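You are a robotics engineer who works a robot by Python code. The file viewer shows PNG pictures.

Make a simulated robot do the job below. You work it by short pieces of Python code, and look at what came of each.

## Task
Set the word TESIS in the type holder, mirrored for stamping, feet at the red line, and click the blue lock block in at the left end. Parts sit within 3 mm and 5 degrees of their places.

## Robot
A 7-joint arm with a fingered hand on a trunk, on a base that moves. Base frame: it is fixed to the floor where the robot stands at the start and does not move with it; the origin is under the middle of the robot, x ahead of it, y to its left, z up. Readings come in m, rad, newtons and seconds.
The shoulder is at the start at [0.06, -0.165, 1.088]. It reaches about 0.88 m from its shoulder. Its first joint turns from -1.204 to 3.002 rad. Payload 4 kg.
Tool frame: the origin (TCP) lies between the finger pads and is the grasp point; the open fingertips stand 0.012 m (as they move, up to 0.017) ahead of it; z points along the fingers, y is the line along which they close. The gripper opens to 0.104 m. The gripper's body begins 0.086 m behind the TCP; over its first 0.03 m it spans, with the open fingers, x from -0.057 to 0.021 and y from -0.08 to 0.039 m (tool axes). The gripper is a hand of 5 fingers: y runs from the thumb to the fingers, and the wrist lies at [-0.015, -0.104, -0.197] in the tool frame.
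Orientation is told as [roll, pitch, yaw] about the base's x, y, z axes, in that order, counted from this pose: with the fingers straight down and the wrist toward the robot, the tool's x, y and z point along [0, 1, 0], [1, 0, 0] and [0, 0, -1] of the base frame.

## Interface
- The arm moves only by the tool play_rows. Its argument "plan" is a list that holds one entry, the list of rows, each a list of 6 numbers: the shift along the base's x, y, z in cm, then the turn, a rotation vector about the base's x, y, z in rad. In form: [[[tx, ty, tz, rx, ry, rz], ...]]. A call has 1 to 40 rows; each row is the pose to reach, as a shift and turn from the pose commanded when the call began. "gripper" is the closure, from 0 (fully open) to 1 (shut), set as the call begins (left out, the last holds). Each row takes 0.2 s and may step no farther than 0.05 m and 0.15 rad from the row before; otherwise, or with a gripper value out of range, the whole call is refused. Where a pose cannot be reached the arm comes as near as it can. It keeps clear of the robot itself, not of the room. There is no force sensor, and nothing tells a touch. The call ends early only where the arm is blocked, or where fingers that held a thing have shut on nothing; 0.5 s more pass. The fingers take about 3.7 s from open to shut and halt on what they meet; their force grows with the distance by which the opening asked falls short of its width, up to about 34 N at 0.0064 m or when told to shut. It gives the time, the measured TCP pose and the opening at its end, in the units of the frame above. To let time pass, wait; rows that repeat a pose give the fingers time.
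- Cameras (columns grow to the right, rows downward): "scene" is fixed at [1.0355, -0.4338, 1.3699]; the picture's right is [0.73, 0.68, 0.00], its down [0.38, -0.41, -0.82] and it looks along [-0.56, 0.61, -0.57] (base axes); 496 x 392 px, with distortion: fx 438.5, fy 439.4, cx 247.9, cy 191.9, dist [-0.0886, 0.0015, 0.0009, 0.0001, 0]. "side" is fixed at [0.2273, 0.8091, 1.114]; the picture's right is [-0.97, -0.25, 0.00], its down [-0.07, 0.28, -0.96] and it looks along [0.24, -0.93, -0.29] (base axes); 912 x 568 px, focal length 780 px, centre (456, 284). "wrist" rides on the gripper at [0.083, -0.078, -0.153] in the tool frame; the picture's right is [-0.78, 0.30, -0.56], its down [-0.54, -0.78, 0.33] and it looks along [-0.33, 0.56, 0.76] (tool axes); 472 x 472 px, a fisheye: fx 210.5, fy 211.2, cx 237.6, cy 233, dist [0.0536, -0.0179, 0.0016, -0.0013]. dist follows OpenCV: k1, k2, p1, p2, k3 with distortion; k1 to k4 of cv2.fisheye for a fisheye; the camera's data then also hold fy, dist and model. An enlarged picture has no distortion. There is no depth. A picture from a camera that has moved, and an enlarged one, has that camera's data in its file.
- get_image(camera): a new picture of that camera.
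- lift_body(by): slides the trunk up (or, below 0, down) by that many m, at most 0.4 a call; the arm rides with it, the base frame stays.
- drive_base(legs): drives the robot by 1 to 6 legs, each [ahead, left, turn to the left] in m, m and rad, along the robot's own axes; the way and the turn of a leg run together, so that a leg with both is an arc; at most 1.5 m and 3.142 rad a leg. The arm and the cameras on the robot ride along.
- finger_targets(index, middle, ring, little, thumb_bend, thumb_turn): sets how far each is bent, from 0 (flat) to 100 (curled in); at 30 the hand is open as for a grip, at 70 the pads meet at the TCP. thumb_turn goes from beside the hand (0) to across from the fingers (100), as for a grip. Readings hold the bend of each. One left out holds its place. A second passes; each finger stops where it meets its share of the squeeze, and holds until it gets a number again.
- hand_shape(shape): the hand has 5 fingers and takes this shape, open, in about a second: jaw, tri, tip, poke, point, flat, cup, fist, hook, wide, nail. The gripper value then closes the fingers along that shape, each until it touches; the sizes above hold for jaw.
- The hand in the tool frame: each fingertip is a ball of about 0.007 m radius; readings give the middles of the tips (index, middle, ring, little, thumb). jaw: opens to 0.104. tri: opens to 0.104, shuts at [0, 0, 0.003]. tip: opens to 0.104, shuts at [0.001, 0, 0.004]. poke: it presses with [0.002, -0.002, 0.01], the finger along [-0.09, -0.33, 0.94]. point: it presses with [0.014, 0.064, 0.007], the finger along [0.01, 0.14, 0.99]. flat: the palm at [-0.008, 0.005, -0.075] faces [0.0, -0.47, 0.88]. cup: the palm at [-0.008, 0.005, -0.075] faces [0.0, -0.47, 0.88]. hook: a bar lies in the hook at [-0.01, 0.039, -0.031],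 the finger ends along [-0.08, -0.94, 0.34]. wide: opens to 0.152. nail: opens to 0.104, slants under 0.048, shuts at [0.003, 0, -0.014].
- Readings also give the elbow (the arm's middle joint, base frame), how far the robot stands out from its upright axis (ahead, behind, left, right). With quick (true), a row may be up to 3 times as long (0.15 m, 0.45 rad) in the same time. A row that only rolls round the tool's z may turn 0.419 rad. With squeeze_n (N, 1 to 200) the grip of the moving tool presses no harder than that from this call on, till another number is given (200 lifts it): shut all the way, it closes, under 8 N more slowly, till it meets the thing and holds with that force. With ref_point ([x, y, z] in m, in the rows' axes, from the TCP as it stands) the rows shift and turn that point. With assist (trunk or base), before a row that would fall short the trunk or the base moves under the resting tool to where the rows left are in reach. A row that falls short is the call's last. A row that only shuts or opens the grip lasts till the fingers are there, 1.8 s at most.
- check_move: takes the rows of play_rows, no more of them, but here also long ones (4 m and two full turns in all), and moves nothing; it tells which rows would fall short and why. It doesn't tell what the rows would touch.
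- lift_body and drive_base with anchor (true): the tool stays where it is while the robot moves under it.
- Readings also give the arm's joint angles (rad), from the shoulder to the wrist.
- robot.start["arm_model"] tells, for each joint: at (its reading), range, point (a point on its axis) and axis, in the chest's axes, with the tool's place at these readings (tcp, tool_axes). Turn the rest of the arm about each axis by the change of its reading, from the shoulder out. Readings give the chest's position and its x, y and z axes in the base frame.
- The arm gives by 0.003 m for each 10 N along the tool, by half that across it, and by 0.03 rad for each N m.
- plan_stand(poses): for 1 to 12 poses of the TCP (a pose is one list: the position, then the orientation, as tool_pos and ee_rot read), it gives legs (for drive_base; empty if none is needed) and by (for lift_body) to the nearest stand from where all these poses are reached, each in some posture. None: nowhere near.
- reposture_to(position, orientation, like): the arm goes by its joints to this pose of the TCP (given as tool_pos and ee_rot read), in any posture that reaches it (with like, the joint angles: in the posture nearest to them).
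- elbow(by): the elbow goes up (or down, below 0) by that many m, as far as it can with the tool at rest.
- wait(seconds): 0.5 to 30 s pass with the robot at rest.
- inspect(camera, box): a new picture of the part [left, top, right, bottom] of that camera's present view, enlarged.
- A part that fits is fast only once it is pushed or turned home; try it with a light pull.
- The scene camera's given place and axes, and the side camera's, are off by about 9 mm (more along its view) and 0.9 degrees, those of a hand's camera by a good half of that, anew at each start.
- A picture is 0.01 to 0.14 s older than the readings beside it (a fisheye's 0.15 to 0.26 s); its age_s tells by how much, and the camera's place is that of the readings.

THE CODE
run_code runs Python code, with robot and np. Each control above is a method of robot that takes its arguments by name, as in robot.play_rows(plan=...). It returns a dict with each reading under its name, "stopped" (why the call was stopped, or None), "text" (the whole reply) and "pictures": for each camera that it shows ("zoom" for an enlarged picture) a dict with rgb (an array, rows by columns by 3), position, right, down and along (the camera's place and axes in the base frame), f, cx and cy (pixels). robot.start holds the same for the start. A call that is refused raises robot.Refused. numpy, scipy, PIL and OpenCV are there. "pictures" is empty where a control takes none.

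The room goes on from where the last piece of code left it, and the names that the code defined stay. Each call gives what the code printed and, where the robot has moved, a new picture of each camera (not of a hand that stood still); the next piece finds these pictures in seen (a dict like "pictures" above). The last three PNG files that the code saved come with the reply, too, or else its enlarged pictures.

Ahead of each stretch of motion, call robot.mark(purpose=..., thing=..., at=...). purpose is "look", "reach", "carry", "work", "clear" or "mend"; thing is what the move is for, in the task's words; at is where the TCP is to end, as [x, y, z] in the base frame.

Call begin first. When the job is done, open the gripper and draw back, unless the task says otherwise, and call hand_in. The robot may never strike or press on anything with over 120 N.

Request:
begin()

```text
The code runs in /workdir/runs/start0.
t: 0.0
tool_pos: [0.4325, -0.2936, 1.0303]
ee_rot: [0.001, 0.001, 0.001]
finger_gap: 0.1036
shape: jaw
bend: [30.0, 30.0, 30.0, 30.0, 30.0, 97.0]
fingertips: [[0.0068, 0.0582, 0.0032], [-0.0116, 0.059, 0.0039], [-0.0282, 0.0589, 0.0004], [-0.043, 0.0556, -0.0189], [-0.0001, -0.059, 0.0023]]
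joint angles: [0.183, 2.072, 0.044, 2.211, 1.691, -0.946, 0.731]
elbow: [0.0512, -0.4651, 1.2527]
trunk travel left (down, up): [-0.583, 0.327]
robot x, y, heading: [0.0002, 0.0012, 0.0]
stands out: [0.509, 0.24, 0.24, 0.548]
chest position: [0.0013, -0.0036, 1.0875]
chest axes: [[1.0, 0.0, -0.0011], [0.0, 1.0, 0.0034], [0.0011, -0.0034, 1.0]]
at 0 s; pictures: scene, wrist, side
```

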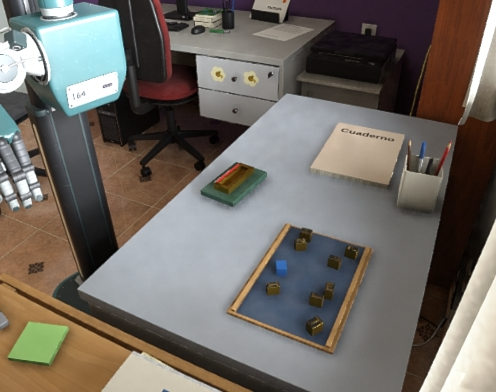

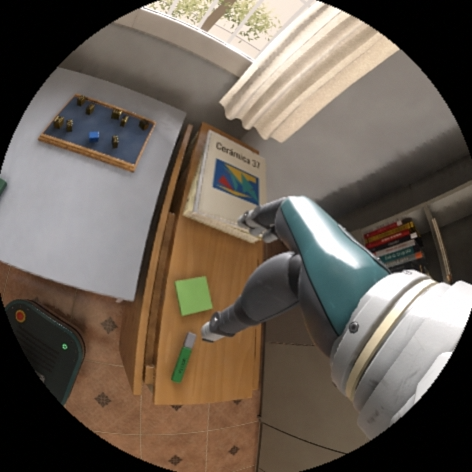

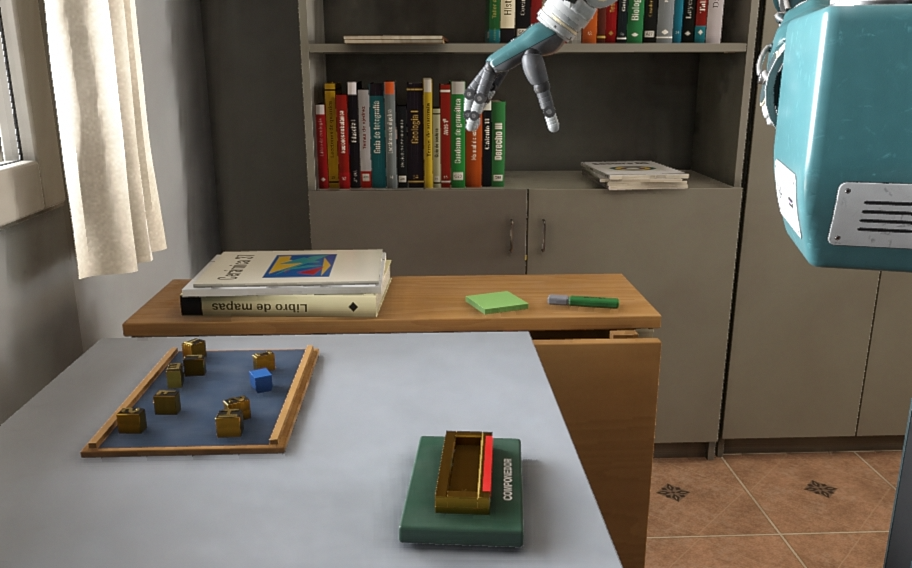

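```python
import json, os
from PIL import Image
print({k:(v if k!='pictures' else None) for k,v in robot.start.items()})
for c,p in robot.start['pictures'].items():
    print(c,{k:v for k,v in p.items() if k!='rgb'})
z1=robot.inspect(camera='scene',box=[220,215,385,360])
z2=robot.inspect(camera='side',box=[80,325,330,465])
z3=robot.inspect(camera='side',box=[385,415,545,555])
print(z1['text'])
print({k:v for k,v in z1['pictures']['zoom'].items() if k!='rgb'}, z1['pictures']['zoom']['rgb'].shape)
```

```text
{'stopped': None, 'text': 't: 0.0\ntool_pos: [0.4325, -0.2936, 1.0303]\nee_rot: [0.001, 0.001, 0.001]\nfinger_gap: 0.1036\nshape: jaw\nbend: [30.0, 30.0, 30.0, 30.0, 30.0, 97.0]\nfingertips: [[0.0068, 0.0582, 0.0032], [-0.0116, 0.059, 0.0039], [-0.0282, 0.0589, 0.0004], [-0.043, 0.0556, -0.0189], [-0.0001, -0.059, 0.0023]]\njoint angles: [0.183, 2.072, 0.044, 2.211, 1.691, -0.946, 0.731]\nelbow: [0.0512, -0.4651, 1.2527]\ntrunk travel left (down, up): [-0.583, 0.327]\nrobot x, y, heading: [0.0002, 0.0012, 0.0]\nstands out: [0.509, 0.24, 0.24, 0.548]\nchest position: [0.0013, -0.0036, 1.0875]\nchest axes: [[1.0, 0.0, -0.0011], [0.0, 1.0, 0.0034], [0.0011, -0.0034, 1.0]]', 't': 0.0, 'tool_pos': [0.4325, -0.2936, 1.0303], 'ee_rot': [0.001, 0.001, 0.001], 'finger_gap': 0.1036, 'shape': 'jaw', 'bend': [30.0, 30.0, 30.0, 30.0, 30.0, 97.0], 'fingertips': [[0.0068, 0.0582, 0.0032], [-0.0116, 0.059, 0.0039], [-0.0282, 0.0589, 0.0004], [-0.043, 0.0556, -0.0189], [-0.0001, -0.059, 0.0023]], 'joint angles': [0.183, 2.072, 0.044, 2.211, 1.691, -0.946, 0.731], 'elbow': [0.0512, -0.4651, 1.2527], 'trunk travel left (down, up)': [-0.583, 0.327], 'robot x, y, heading': [0.0002, 0.0012, 0.0], 'stands out': [0.509, 0.24, 0.24, 0.548], 'chest position': [0.0013, -0.0036, 1.0875], 'chest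 axes': [[1.0, 0.0, -0.0011], [0.0, 1.0, 0.0034], [0.0011, -0.0034, 1.0]], 'pictures': None, 'arm_model': {'at': [0.18361, 2.07118, 0.04346, 2.21116, 1.69122, -0.94562, 0.73077], 'range': [[-1.15192, 2.96706], [-0.40143, 2.56563], [-2.56563, 2.56563], [0.03491, 2.51327], [-2.86234, 2.86234], [-2.00713, 2.00713], [-3.00197, 3.00197]], 'point': [[0.0588, -0.0913, 0.0003], [0.0588, -0.1613, 0.0005], [0.0498, -0.2506, 0.0489], [0.0484, -0.4586, 0.1663], [0.1441, -0.4171, 0.1656], [0.3257, -0.2994, 0.1425], [0.3588, -0.2997, 0.0986]], 'axis': [[0.0, -1.0, 0.0034], [-0.983, -0.0006, -0.1837], [-0.0881, -0.8758, 0.4745], [-0.2037, 0.4822, 0.8521], [0.8345, 0.5406, -0.1064], [0.5327, -0.7423, 0.4064], [0.6025, -0.0045, -0.7981]], 'slides': [False, False, False, False, False, False, False], 'tcp': [0.4303, -0.2855, -0.0547], 'tool_axes': [[-0.0001, 1.0, -0.0057], [1.0, 0.0001, 0.0009], [0.0009, -0.0057, -1.0]]}}
scene {'position': array([ 1.0355, -0.4338,  1.3699]), 'right': array([0.7339, 0.6792, 0.    ]), 'down': array([ 0.3839, -0.4148, -0.825 ]), 'along': array([-0.5603,  0.6054, -0.5652]), 'f': 438.5, 'cx': 247.9, 'cy': 191.9, 'fy': 439.4, 'dist': array([-0.0886,  0.0015,  0.0009,  0.0001,  0.    ]), 'model': 'radial', 'age_s': 0.021}
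wrist {'position': array([ 0.3561, -0.2102,  1.1829]), 'right': array([ 0.2966, -0.7779,  0.5541]), 'down': array([-0.7769, -0.5339, -0.3338]), 'along': array([ 0.5554, -0.3315, -0.7627]), 'f': 210.5, 'cx': 237.6, 'cy': 233.0, 'fy': 211.2, 'dist': array([ 0.0536, -0.0179,  0.0016, -0.0013]), 'model': 'fisheye', 'age_s': 0.223}
side {'position': array([0.2273, 0.8091, 1.114 ]), 'right': array([-0.9682, -0.25  ,  0.    ]), 'down': array([-0.0714,  0.2763, -0.9584]), 'along': array([ 0.2396, -0.928 , -0.2854]), 'f': 780.3, 'cx': 456.0, 'cy': 284.0, 'age_s': 0.036}
2.62 times; it has an f, cx and cy of its own
{'position': array([ 1.0355, -0.4338,  1.3699]), 'right': array([0.7339, 0.6792, 0.    ]), 'down': array([ 0.3839, -0.4148, -0.825 ]), 'along': array([-0.5603,  0.6054, -0.5652]), 'f': 1147.0, 'cx': 101.6, 'cy': -60.4, 'age_s': 0.021} (388, 496, 3)
at 0 s; pictures: 002_zoom.png, 003_zoom.png, 004_zoom.png
```

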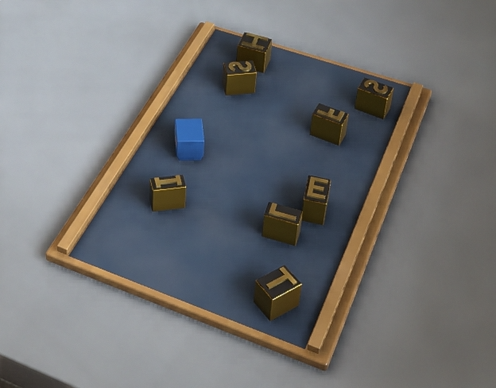

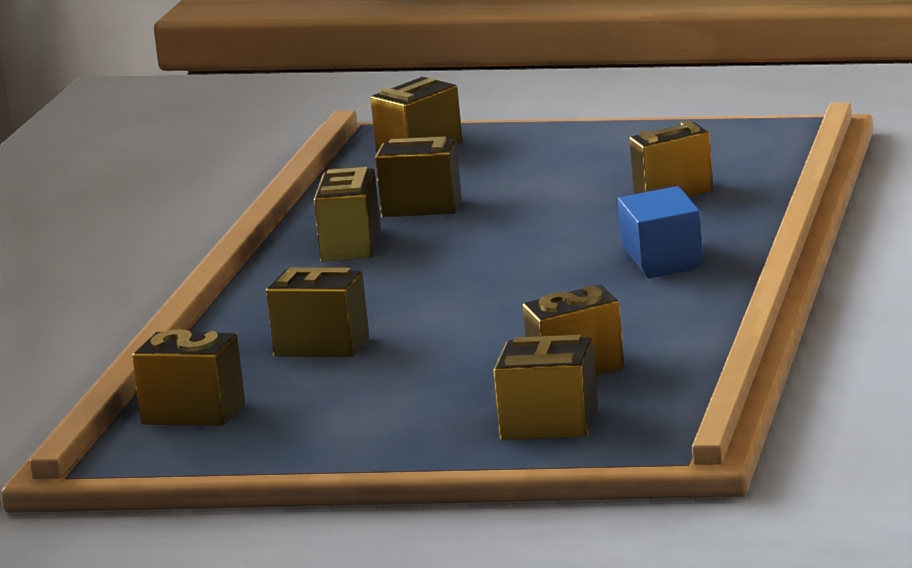

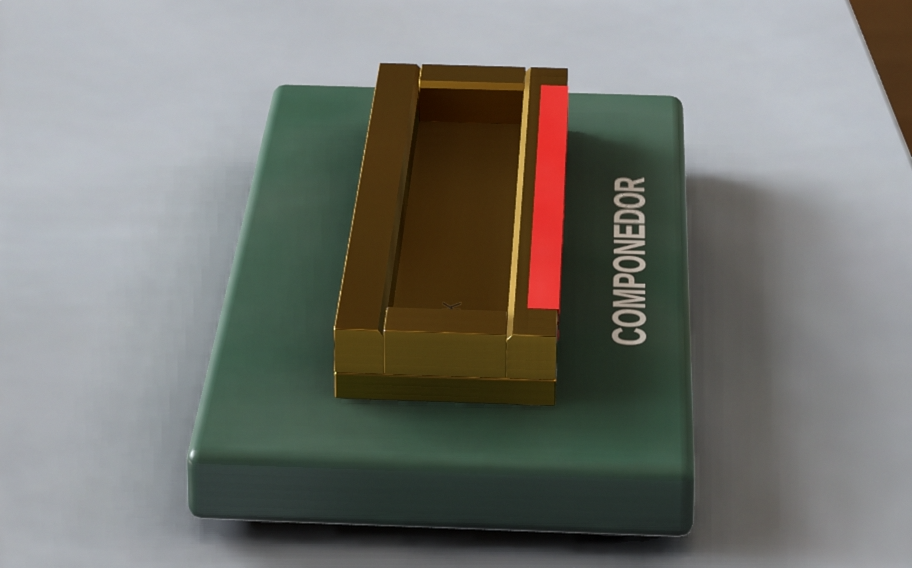

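```python
def zoom(cam,box,name=None,scale=1):
    r=robot.inspect(camera=cam,box=box)
    p=r['pictures']['zoom']
    if name:
        im=Image.fromarray(p['rgb'])
        if scale!=1: im=im.resize((im.width*scale,im.height*scale),Image.BICUBIC)
        im.save(name)
    print(r['text'],p['rgb'].shape,p['f'],p['cx'],p['cy'])
    return p
Z={}
Z['sc_hold']=zoom('scene',[193,152,276,217],'a.png',2)
Z['sc_t1']=zoom('scene',[285,218,368,283],'b.png',2)
Z['sc_t2']=zoom('scene',[259,274,342,339],'c.png',2)
```

```text
5.96 times; it has an f, cx and cy of its own (388, 496, 3) 2615.4 328.2 238.0
5.89 times; it has an f, cx and cy of its own (388, 496, 3) 2582.9 -218.6 -153.1
5.82 times; it has an f, cx and cy of its own (388, 496, 3) 2550.0 -62.0 -477.7
at 0 s; pictures: a.png, b.png, c.png
```

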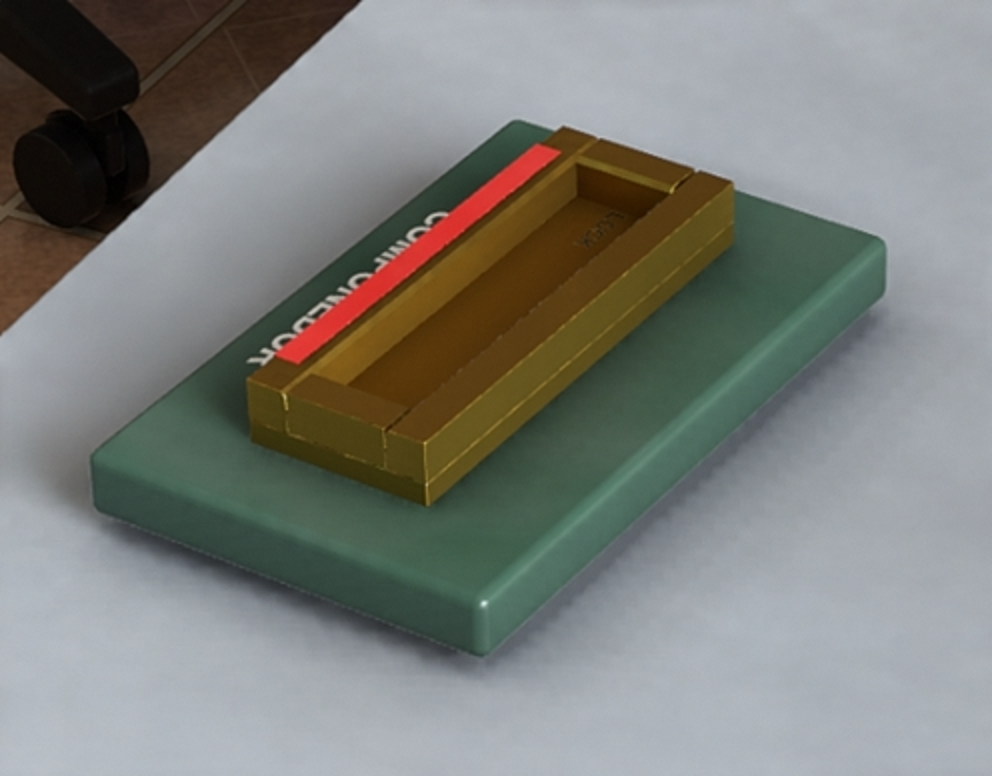

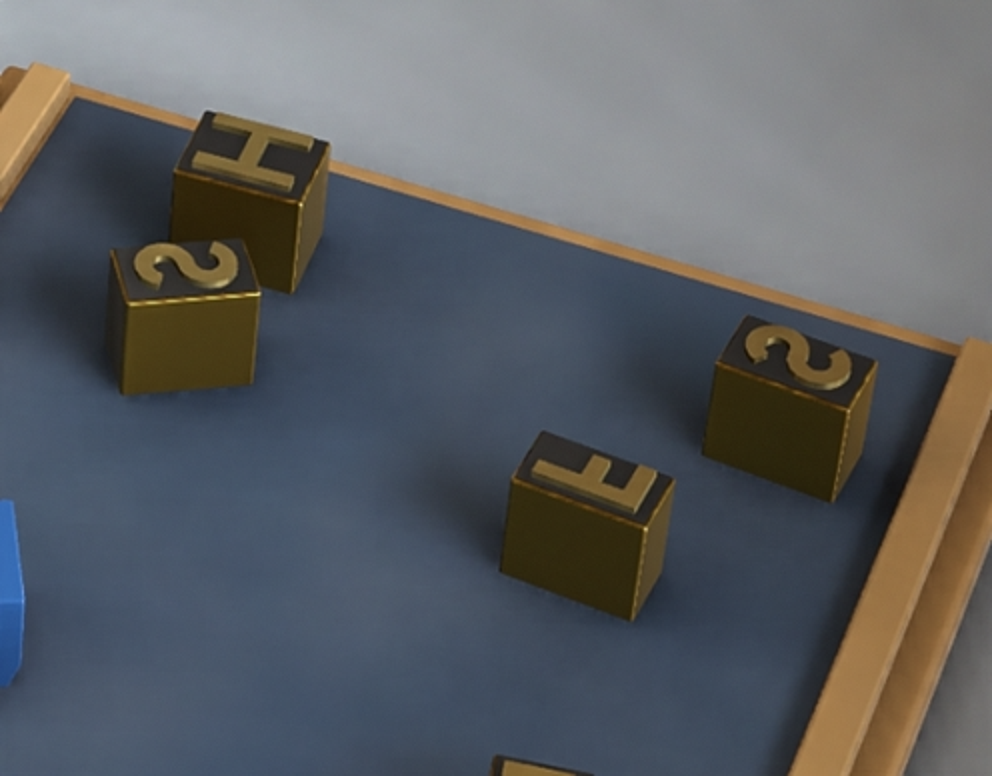

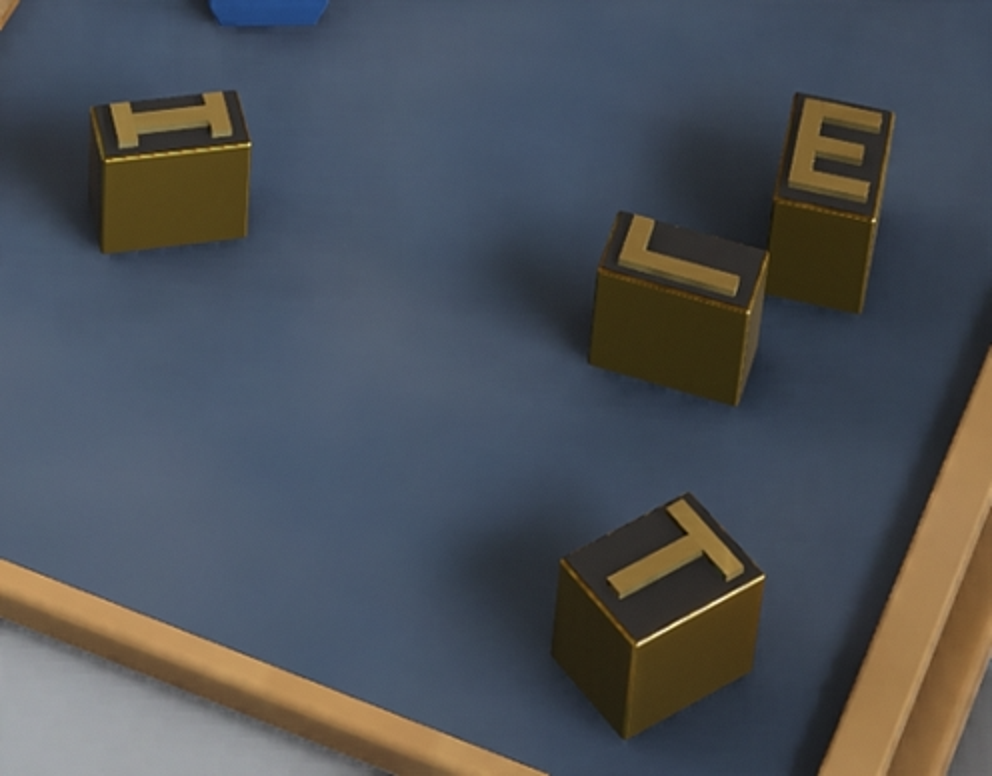

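```python
Z['sd_t1']=zoom('side',[145,330,297,425],'a.png',1)
Z['sd_t2']=zoom('side',[108,365,260,460],'b.png',1)
Z['sd_hold']=zoom('side',[388,424,540,519],'c.png',1)
Z['sd_tray']=z2['pictures']['zoom'];Z['sd_hold0']=z3['pictures']['zoom'];Z['sc_tray']=z1['pictures']['zoom']
```

```text
5.98 times; it has an f, cx and cy of its own (568, 912, 3) 4665.3 1861.1 -275.0
5.98 times; it has an f, cx and cy of its own (568, 912, 3) 4665.3 2082.3 -484.3
5.98 times; it has an f, cx and cy of its own (568, 912, 3) 4665.3 408.2 -837.1
at 0 s; pictures: a.png, b.png, c.png
```

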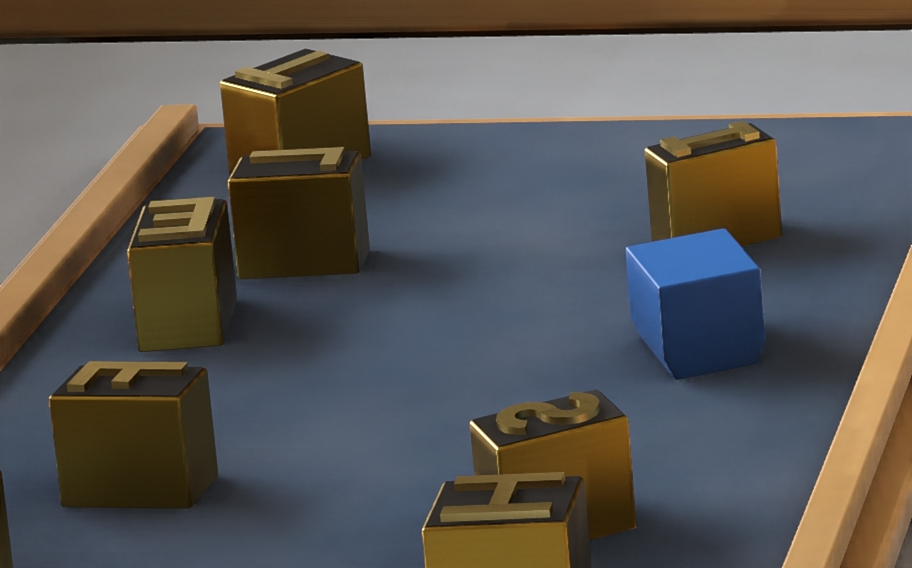

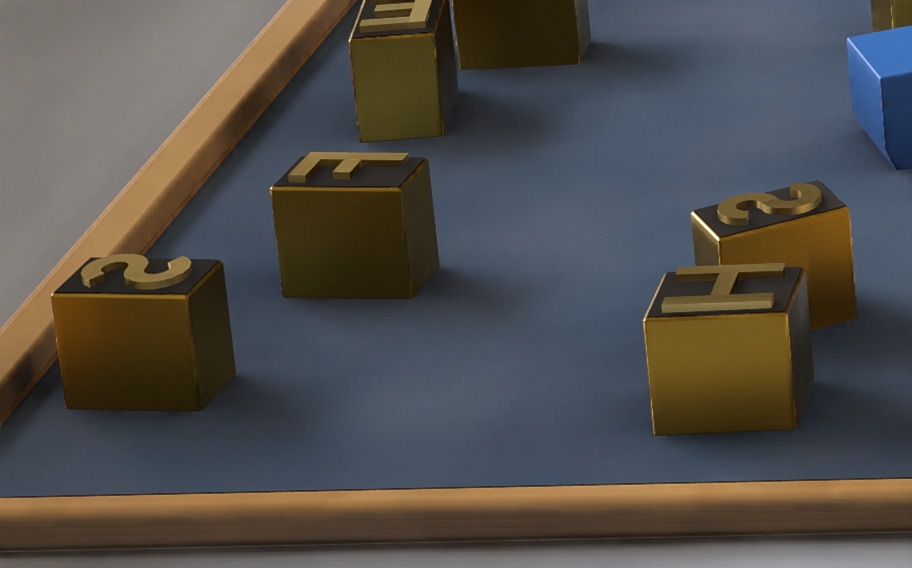

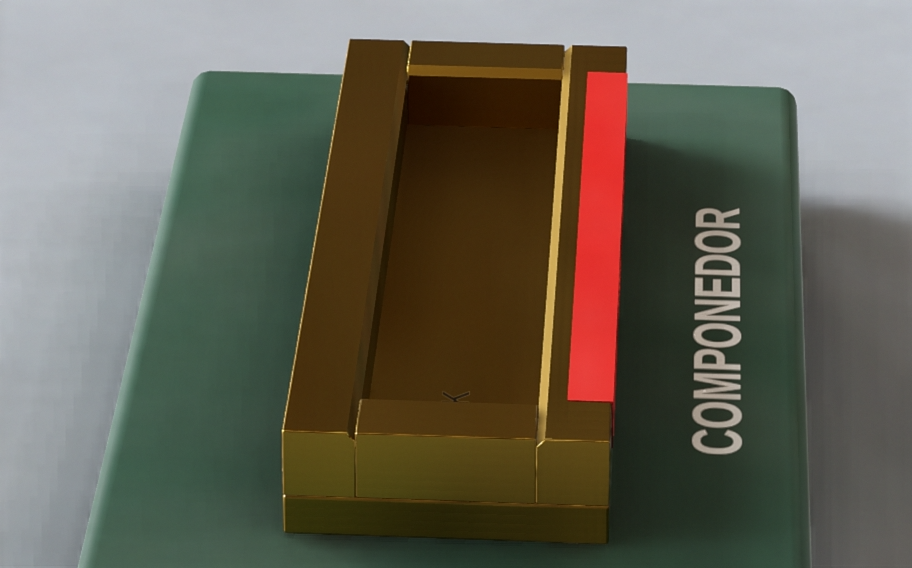

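```python
Z['sc_t3']=zoom('scene',[240,240,323,305],'a.png',2)
Z['wr_tray']=zoom('wrist',[35,80,160,180],'b.png',2)
Z['sd_hand']=zoom('side',[440,0,640,140],'c.png',1)
print({k:v for k,v in Z['wr_tray'].items() if k!='rgb'})
```

```text
5.91 times; it has an f, cx and cy of its own (388, 496, 3) 2590.6 47.7 -284.1
1.19 times; it has an f, cx and cy of its own (472, 472, 3) 251.3 538.8 538.8
4.06 times; it has an f, cx and cy of its own (568, 912, 3) 3165.7 115.2 1152.2
{'position': array([ 0.3561, -0.2102,  1.1829]), 'right': array([ 0.2966, -0.7779,  0.5541]), 'down': array([-0.7769, -0.5339, -0.3338]), 'along': array([ 0.5554, -0.3315, -0.7627]), 'f': 251.3, 'cx': 538.8, 'cy': 538.8, 'age_s': 0.223}
at 0 s; pictures: a.png, b.png, c.png
```

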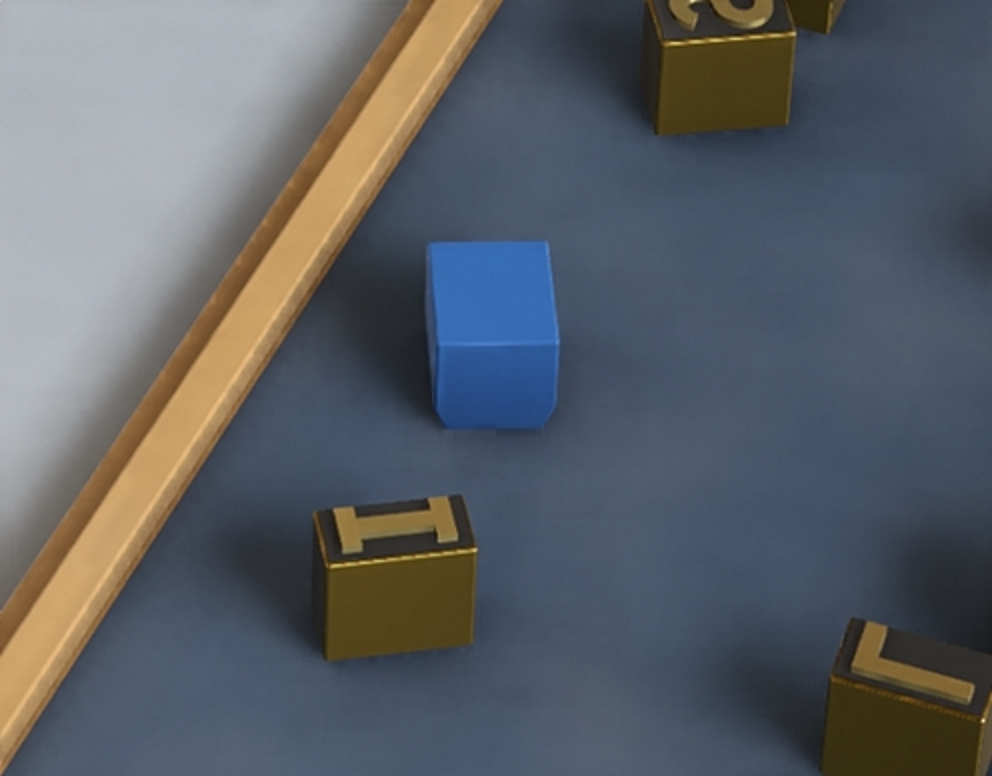

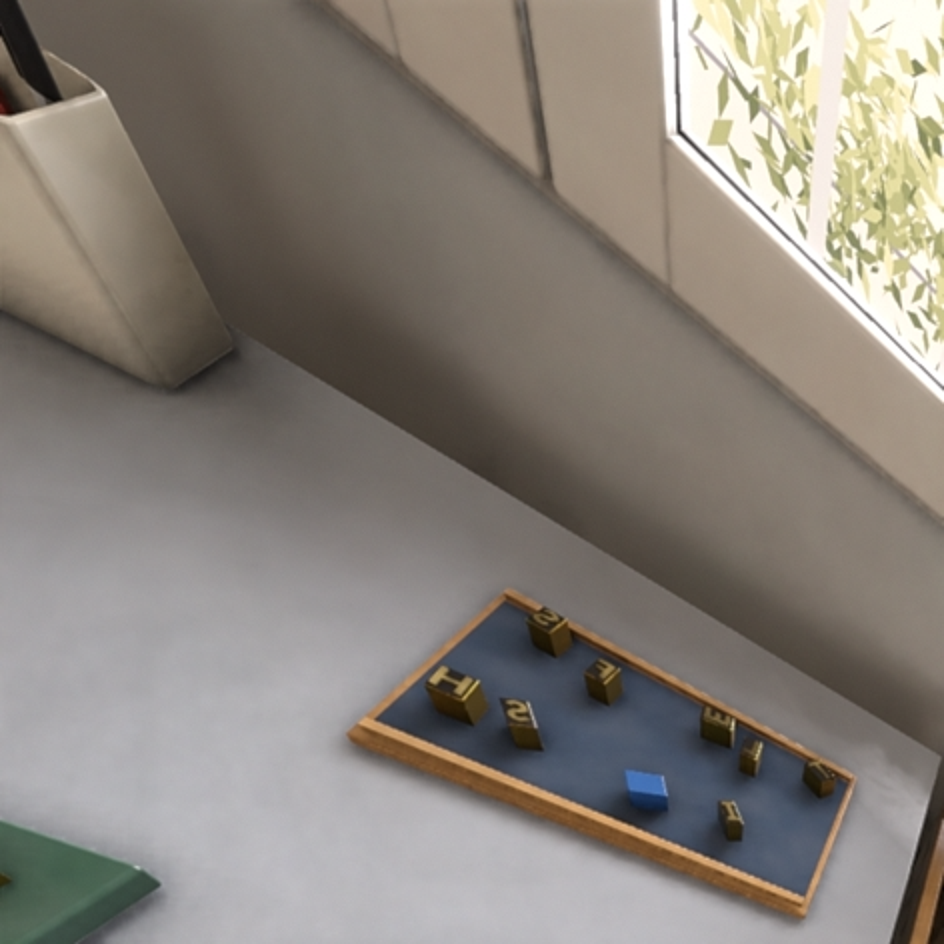

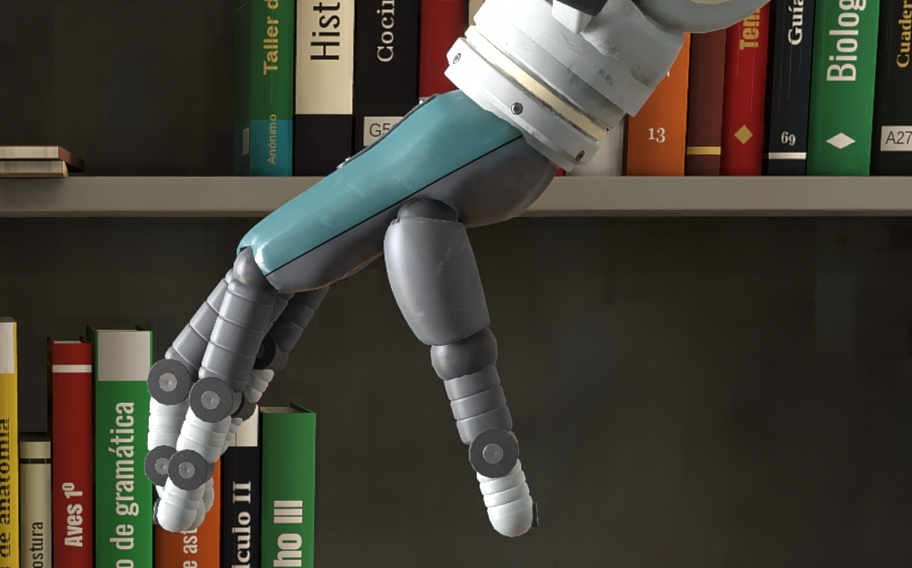

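```python
from scipy.spatial.transform import Rotation as Rot
from scipy.optimize import least_squares
import cv2
np.set_printoptions(precision=4,suppress=True,linewidth=160)
def camR(p):
    M=np.array([p['right'],p['down'],p['along']]).T
    U,_,Vt=np.linalg.svd(M); return U@Vt
def ray(p,uv):
    d=camR(p)@np.array([(uv[0]-p['cx'])/p['f'],(uv[1]-p['cy'])/p['f'],1]); return np.array(p['position']),d/np.linalg.norm(d)
def tri(rs):
    A=np.zeros((3,3));b=np.zeros(3)
    for o,d in rs:
        M=np.eye(3)-np.outer(d,d);A+=M;b+=M@o
    X=np.linalg.solve(A,b)
    return X,[np.linalg.norm(np.cross(X-o,d)) for o,d in rs]
def t2(k1,a,k2,b):
    return tri([ray(Z[k1],np.array(a)/2),ray(Z[k2],b)])
pairs={
'T':('sc_t2',[(689,492),(765,574),(635,644),(561,559)],'sd_t1',[(276,96),(220,82),(308,49),(362,62)]),
'E':('sc_t2',[(796,93),(894,111),(876,220),(775,201)],'sd_t1',[(214,242),(128,247),(145,200),(226,198)]),
'I':('sc_t2',[(91,107),(237,90),(251,143),(104,159)],'sd_t1',[(775,138),(666,164),(645,149),(753,124)]),
'L':('sc_t2',[(619,211),(769,252),(750,312),(598,269)],'sd_t1',[(350,176),(229,179),(243,153),(359,150)]),
'B':('sc_t3',[(427,243),(548,241),(559,343),(437,345)],'sd_t1',[(760,268),(660,288),(626,248),(724,229)]),
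'S1':('sc_t1',[(110,250),(243,239),(260,292),(127,304)],'sd_t1',[(627,416),(498,449),(470,421),(598,390)]),
'F':('sc_t1',[(543,432),(676,479),(646,527),(512,479)],'sd_t1',[(179,397),(50,397),(82,365),(206,367)]),
'S2':('sc_t1',[(748,316),(877,362),(848,411),(716,363)],'sd_t2',[(189,294),(52,293),(88,258),(222,260)]),
'H':('sc_t1',[(207,111),(330,143),(301,203),(174,171)],'sd_t2',[(789,313),(644,318),(667,268),(805,266)]),
'hold':('sc_hold',[(247,376),(563,127),(733,183),(425,443)],'sd_hold',[(627,47),(611,441),(282,430),(350,39)]),
'red':('sc_hold',[(276,355),(538,144),(561,152),(297,363)],'sd_hold',[(627,73),(613,402),(568,400),(588,72)]),
}
for n,(k1,A,k2,B) in pairs.items():
    P=[t2(k1,a,k2,b) for a,b in zip(A,B)]
    X=np.array([p[0] for p in P])
    print(n,X.mean(0),'err',np.round([p[1][0]*1000 for p in P],1),'sides',np.round([np.linalg.norm(X[i]-X[(i+1)%4])*1000 for i in range(4)],1),'ang',np.round([np.degrees(np.arctan2(*(X[(i+1)%4]-X[i])[1::-1])) for i in range(4)],1))
```

```text
T [0.7827 0.0016 0.7632] err [5.1 5.4 5.2 4.8] sides [17.4 23.6 17.3 23.4] ang [ -16.3 -106.6  163.1   73.7]
E [0.756  0.084  0.7655] err [6.  6.1 6.1 5.8] sides [15.6 24.  15.5 23.6] ang [  25.8  -63.3 -155.7  117.2]
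I [0.6745 0.0201 0.7644] err [3.8 4.2 4.3 3.9] sides [23.6 11.2 23.5 11. ] ang [  51.3  -39.6 -129.4  141.3]
L [0.751  0.0508 0.7647] err [5.3 5.7 5.8 5.1] sides [23.7 13.2 23.4 13.1] ang [  20.   -68.4 -160.3  112.7]
B [0.6513 0.0724 0.7636] err [4.2 4.9 4.7 4.2] sides [19.7 23.7 19.6 23.6] ang [  43.8  -46.5 -136.4  133.9]
S1 [0.6377 0.1509 0.7674] err [5.  5.6 5.6 5.1] sides [23.5 14.3 23.3 14.2] ang [  49.1  -41.  -131.   139.6]
F [0.7201 0.1537 0.767 ] err [6.4 6.8 6.8 6.2] sides [23.4 13.5 23.3 13.1] ang [  12.4  -78.7 -168.4  102.1]
S2 [0.73   0.2004 0.7679] err [7.4 7.4 7.1 6.9] sides [23.5 13.9 23.7 13.7] ang [  11.4  -78.  -169.2  101.2]
H [0.6278 0.1833 0.7684] err [5.9 6.  6.  5.4] sides [23.5 18.5 23.5 18.4] ang [  18.2  -70.6 -162.   109.7]
hold [0.3698 0.232  0.7779] err [1.7 3.1 3.6 2.5] sides [116.3  43.6 116.3  43.7] ang [ 100.2   10.4  -79.8 -169.6]
red [0.3512 0.2286 0.7784] err [2.1 2.9 2.9 1.8] sides [97.4  6.  97.5  5.8] ang [ 100.4    9.3  -79.8 -171.8]
at 0 s; pictures: none, as the robot has not moved
```

```python
Z['sc_hand']=zoom('scene',[0,150,83,215],'a.png',2)
Z['sc_floor']=zoom('scene',[0,100,280,320],'b.png',2)
Z['sd_hand2']=zoom('side',[440,55,592,150],'c.png',1)
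S0=robot.start['pictures']
def ray_any(p,uv):
    if p.get('model')=='fisheye':
        K=np.array([[p['f'],0,p['cx']],[0,p['fy'],p['cy']],[0,0,1]])
        xy=cv2.fisheye.undistortPoints(np.array([[uv]],float),K,np.array(p['dist']))[0,0]
    elif p.get('model')=='radial':
        K=np.array([[p['f'],0,p['cx']],[0,p['fy'],p['cy']],[0,0,1]])
        xy=cv2.undistortPoints(np.array([[uv]],float),K,np.array(p['dist']))[0,0]
    else: xy=[(uv[0]-p['cx'])/p['f'],(uv[1]-p['cy'])/p['f']]
    d=camR(p)@np.array([xy[0],xy[1],1]);return np.array(p['position']),d/np.linalg.norm(d)
def onz(p,uv,z):
    o,d=ray_any(p,uv);return o+d*(z-o[2])/d[2]
for n,uv,z in [('tab near right',(79,289),.735),('tab near left',(286,94),.735),('tab far left',(457,124),.735),('chair wheel',(145,178),0),('chair wheel',(198,168),0),('pc',(105,145),0),('pc',(160,130),0),('drawer',(200,118),0.0),('cup',(420,207),.735)]:
    print(n,onz(S0['scene'],uv,z))
for n,uv,z in [('tab near right',(529,333),.735),('tab far right',(101,338),.735),('desk',(661,318),.76),('desk',(622,274),.76)]:
    print(n,onz(S0['side'],uv,z))
for n,uv,z in [('tab near right',(134,299),.735),('tab far right',(186,112),.735),('desk',(155,404),.76),('desk',(260,398),.76),('desk side',(138,394),.73),('base',(85,345),.25)]:
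    print(n,onz(S0['wrist'],uv,z))
```

```text
5.58 times; it has an f, cx and cy of its own (388, 496, 3) 2448.8 1429.1 248.8
1.70 times; it has an f, cx and cy of its own (388, 496, 3) 746.4 439.8 161.9
5.98 times; it has an f, cx and cy of its own (568, 912, 3) 4665.3 97.3 1369.2
tab near right [ 0.3911 -0.2259  0.735 ]
tab near left [0.0635 0.8311 0.735 ]
tab far left [0.6514 1.0317 0.735 ]
chair wheel [-0.8599  0.7315  0.    ]
chair wheel [-0.7153  1.0161  0.    ]
pc [-1.3919  0.7933  0.    ]
pc [-1.2953  1.1776  0.    ]
drawer [-1.2343  1.4994  0.    ]
cup [0.763  0.4872 0.735 ]
tab near right [ 0.3858 -0.2153  0.735 ]
tab far right [ 0.9548 -0.0477  0.735 ]
desk [ 0.2079 -0.2531  0.76  ]
desk [ 0.2721 -0.4673  0.76  ]
tab near right [ 0.4033 -0.2451  0.735 ]
tab far right [ 0.9799 -0.0642  0.735 ]
desk [ 0.2263 -0.3602  0.76  ]
desk [ 0.2931 -0.6057  0.76  ]
desk side [ 0.2266 -0.3302  0.73  ]
base [ 0.1886 -0.1857  0.25  ]
at 0 s; pictures: a.png, b.png, c.png
```

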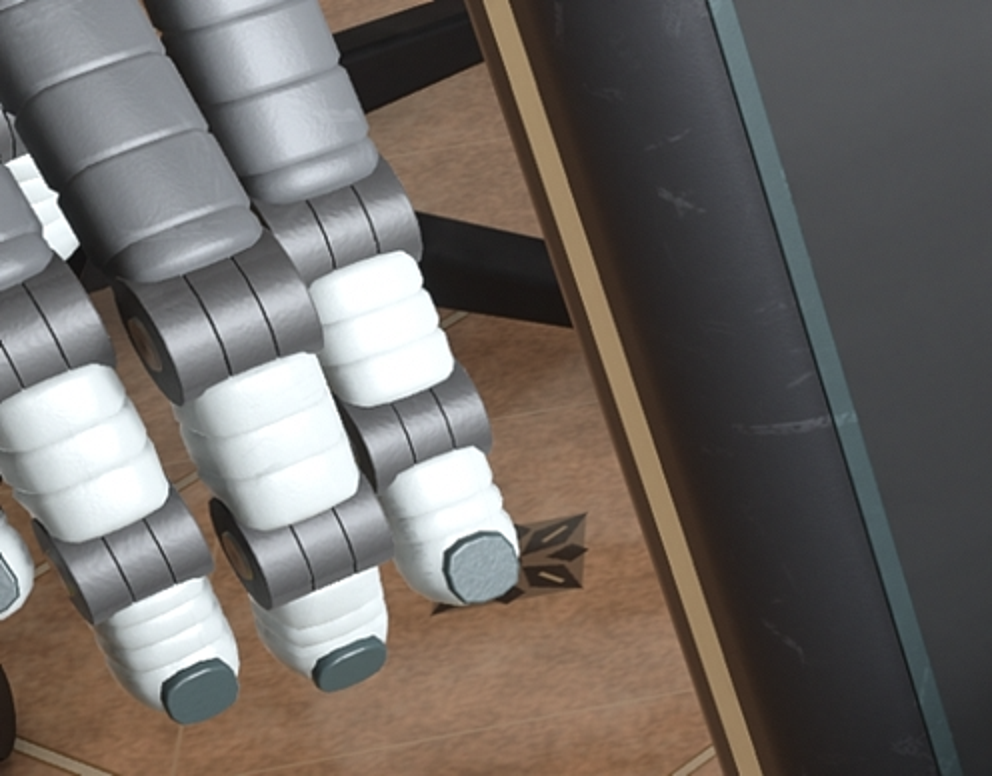

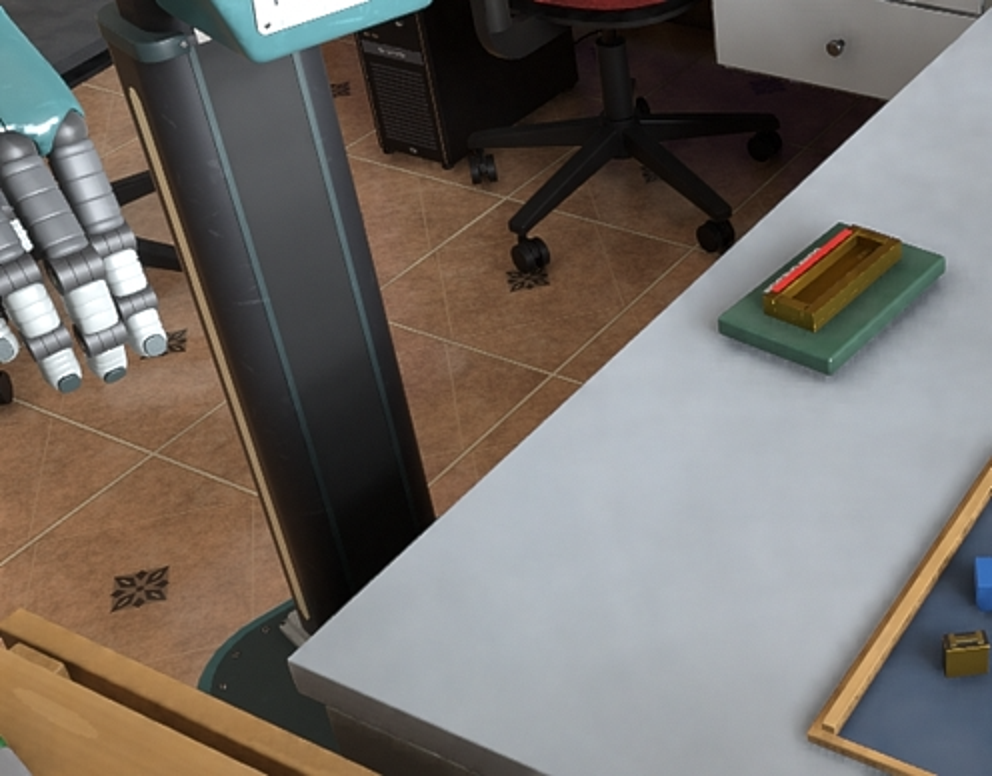

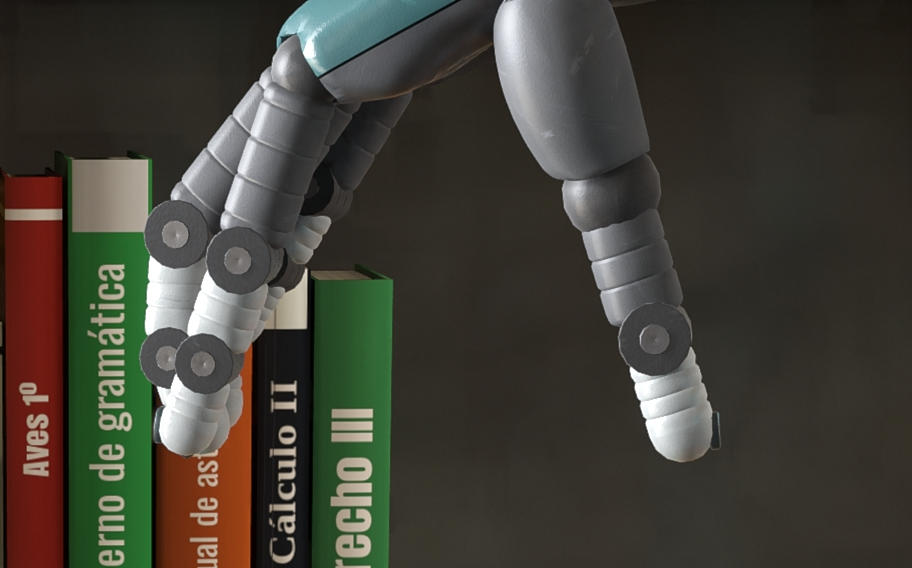

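```python
AM=robot.start['arm_model']
R0=np.array([[0,1,0],[1,0,0],[0,0,-1.]]).T
def Rtool(rpy): return Rot.from_euler('xyz',rpy).as_matrix()@R0
G0={'T':(.783,.0,73.5),'E':(.756,.084,-64),'S1':(.638,.151,49),'I':(.675,.02,51),'S2':(.73,.2,11),'B':(.651,.072,-46),'h1':(.377,.193,10.3),'h2':(.363,.271,10.3)}
poses=[[x,y,.76,0,0,np.radians(a)] for x,y,a in G0.values()]
r=robot.plan_stand(poses=poses);print(r['text'])
for n,p in zip(G0,poses):
    print(n,robot.plan_stand(poses=[p])['text'])
pts=np.array(AM['point']);axs=np.array(AM['axis']);q0=np.array(AM['at']);rng=np.array(AM['range'])
def fk(q,full=False):
    R=np.eye(3);t=np.zeros(3);P=[]
    for i in range(7):
        P.append(R@pts[i]+t)
        Ri=Rot.from_rotvec(axs[i]/np.linalg.norm(axs[i])*(q[i]-q0[i])).as_matrix()
        t=R@(pts[i]-Ri@pts[i])+t;R=R@Ri
    out=(R@np.array(AM['tcp'])+t,R@np.array(AM['tool_axes']).T)
    return out+(np.array(P),) if full else out
print(fk(q0,True))
print([np.linalg.norm(pts[i+1]-pts[i]) for i in range(6)],np.linalg.norm(pts[3]-pts[1]),np.linalg.norm(pts[5]-pts[3]))
```

```text
legs: [[0.225, 0.075, 0.0]]
by: 0.1
T legs: [[0.225, 0.0, 0.0]]
by: 0.0
E legs: [[0.225, 0.075, 0.0]]
by: 0.0
S1 legs: [[0.075, 0.0, 0.0]]
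by: 0.0
I legs: [[0.075, 0.0, 0.0]]
by: 0.0
S2 legs: [[0.15, 0.075, 0.0]]
by: 0.0
B legs: [[0.075, 0.075, 0.0]]
by: 0.0
h1 legs: []
by: 0.0
h2 legs: []
by: 0.0
(array([ 0.4303, -0.2855, -0.0547]), array([[-0.0001,  1.    ,  0.0009],
       [ 1.    ,  0.0001, -0.0057],
       [-0.0057,  0.0009, -1.    ]]), array([[ 0.0588, -0.0913,  0.0003],
       [ 0.0588, -0.1613,  0.0005],
       [ 0.0498, -0.2506,  0.0489],
       [ 0.0484, -0.4586,  0.1663],
       [ 0.1441, -0.4171,  0.1656],
       [ 0.3257, -0.2994,  0.1425],
       [ 0.3588, -0.2997,  0.0986]]))
[np.float64(0.07000028571370262), np.float64(0.10197082916206968), np.float64(0.23884873874483828), np.float64(0.10431313435996448), np.float64(0.2176360723777196), np.float64(0.05498099671704762)] 0.34056583798143936 0.3206343244258169
at 0 s; pictures: scene, wrist, side
```

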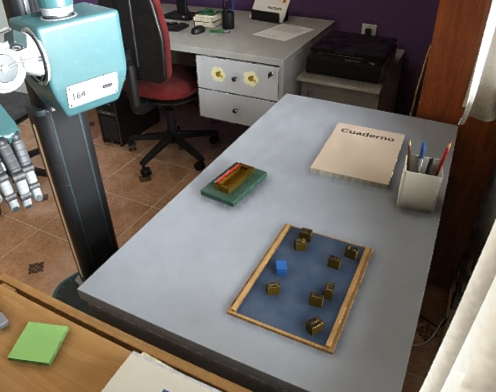

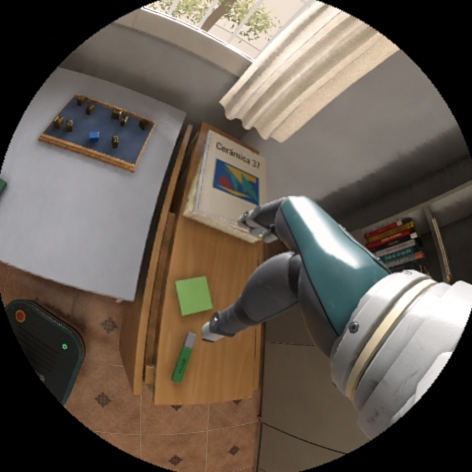

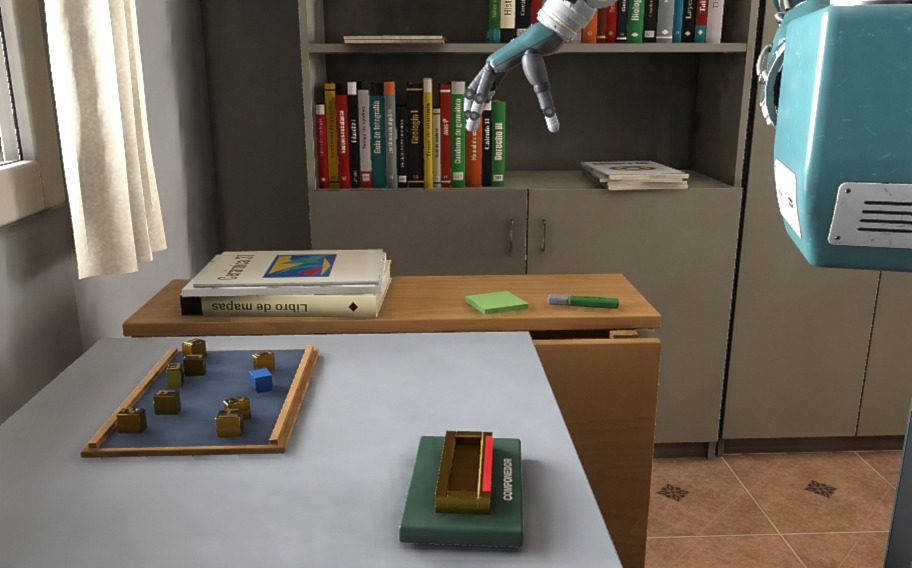

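```python
axn=axs/np.linalg.norm(axs,axis=1)[:,None]
def rodr(a,t):
    K=np.array([[0,-a[2],a[1]],[a[2],0,-a[0]],[-a[1],a[0],0]]);return np.eye(3)+np.sin(t)*K+(1-np.cos(t))*K@K
TCPm=np.array(AM['tcp']);U_,_,V_=np.linalg.svd(np.array(AM['tool_axes']).T);TAX=U_@V_
def fkj(q):
    R=np.eye(3);t=np.zeros(3);P=[];A=[]
    for i in range(7):
        P.append(R@pts[i]+t);A.append(R@axn[i])
        Ri=rodr(axn[i],q[i]-q0[i]);t=R@(pts[i]-Ri@pts[i])+t;R=R@Ri
    p=R@TCPm+t;P=np.array(P);A=np.array(A)
    J=np.vstack([np.cross(A,p-P).T,A.T])
    return p,R@TAX,P,J
mid=rng.mean(1);half=(rng[:,1]-rng[:,0])/2
def ik(p,R,q,it=40):
    q=q.copy()
    for k in range(it):
        pp,RR,P,J=fkj(q)
        e=np.r_[p-pp,0.3*cv2.Rodrigues(R@RR.T)[0].ravel()];J=J.copy();J[3:]*=.3
        Ji=J.T@np.linalg.inv(J@J.T+1e-4*np.eye(6))
        u=(q-mid)/half
        dq=Ji@e+(np.eye(7)-Ji@J)@(-0.3*u**5)*(k<it-6)
        m=np.abs(dq).max()
        if m>.3:dq*=.3/m
        q=np.clip(q+dq,rng[:,0],rng[:,1])
    return q,np.linalg.norm(e),P
def Rz(a): return Rot.from_euler('z',a).as_matrix()
def evalstand(bx,by,h,cz,verbose=False):
    Rb=Rz(np.radians(h));o=np.array([bx,by,cz]);res=[]
    for n,(x,y,a) in G0.items():
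        p=Rb.T@(np.array([x,y,.76])-o);R=Rb.T@Rtool([0,0,np.radians(a)])
        q,e,P=ik(p,R,q0)
        marg=np.min(np.minimum(q-rng[:,0],rng[:,1]-q))
        w=p+R@np.array([-.015,-.104,-.197]);c=p+R@np.array([.083,-.078,-.153])
        dbox=lambda X:np.linalg.norm(np.maximum(np.abs(X-np.array([0,0,-.03]))-np.array([.11,.11,.12]),0))
        res.append((e,marg,q[3],min(dbox(w),dbox(c),dbox(P[5]))))
        if verbose:print(n,round(e,4),np.round(q,2),'marg %.2f'%marg,'dchest %.3f'%res[-1][3],'elbow',Rb@P[3]+o)
    r=np.array(res);return r[:,0].max(),r[:,1].min(),r[:,2].min(),r[:,2].max(),r[:,3].min()
nrm=np.array([np.cos(np.radians(17.2)),np.sin(np.radians(17.2))]);tng=np.array([-nrm[1],nrm[0]])
edge=nrm@np.array([.389,-.22]);print('edge dist',edge)
import time;t0=time.time()
for gap in (.2,.16):
  for h in (0,20,40,60):
    for s in (0,.06,.12,.18):
        for cz in (1.09,1.2):
            b=nrm*(edge-gap)+tng*s
            r=evalstand(b[0],b[1],h,cz)
            if r[0]<.002: print(gap,h,s,cz,np.round(b,3),np.round(r,3))
print(time.time()-t0)
```

```text
edge dist 0.3065475118559014
0.16 60 0.18 1.2 [0.087 0.215] [0.    0.009 0.667 2.504 0.098]
3.112128496170044
at 0 s; pictures: none, as the robot has not moved
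```

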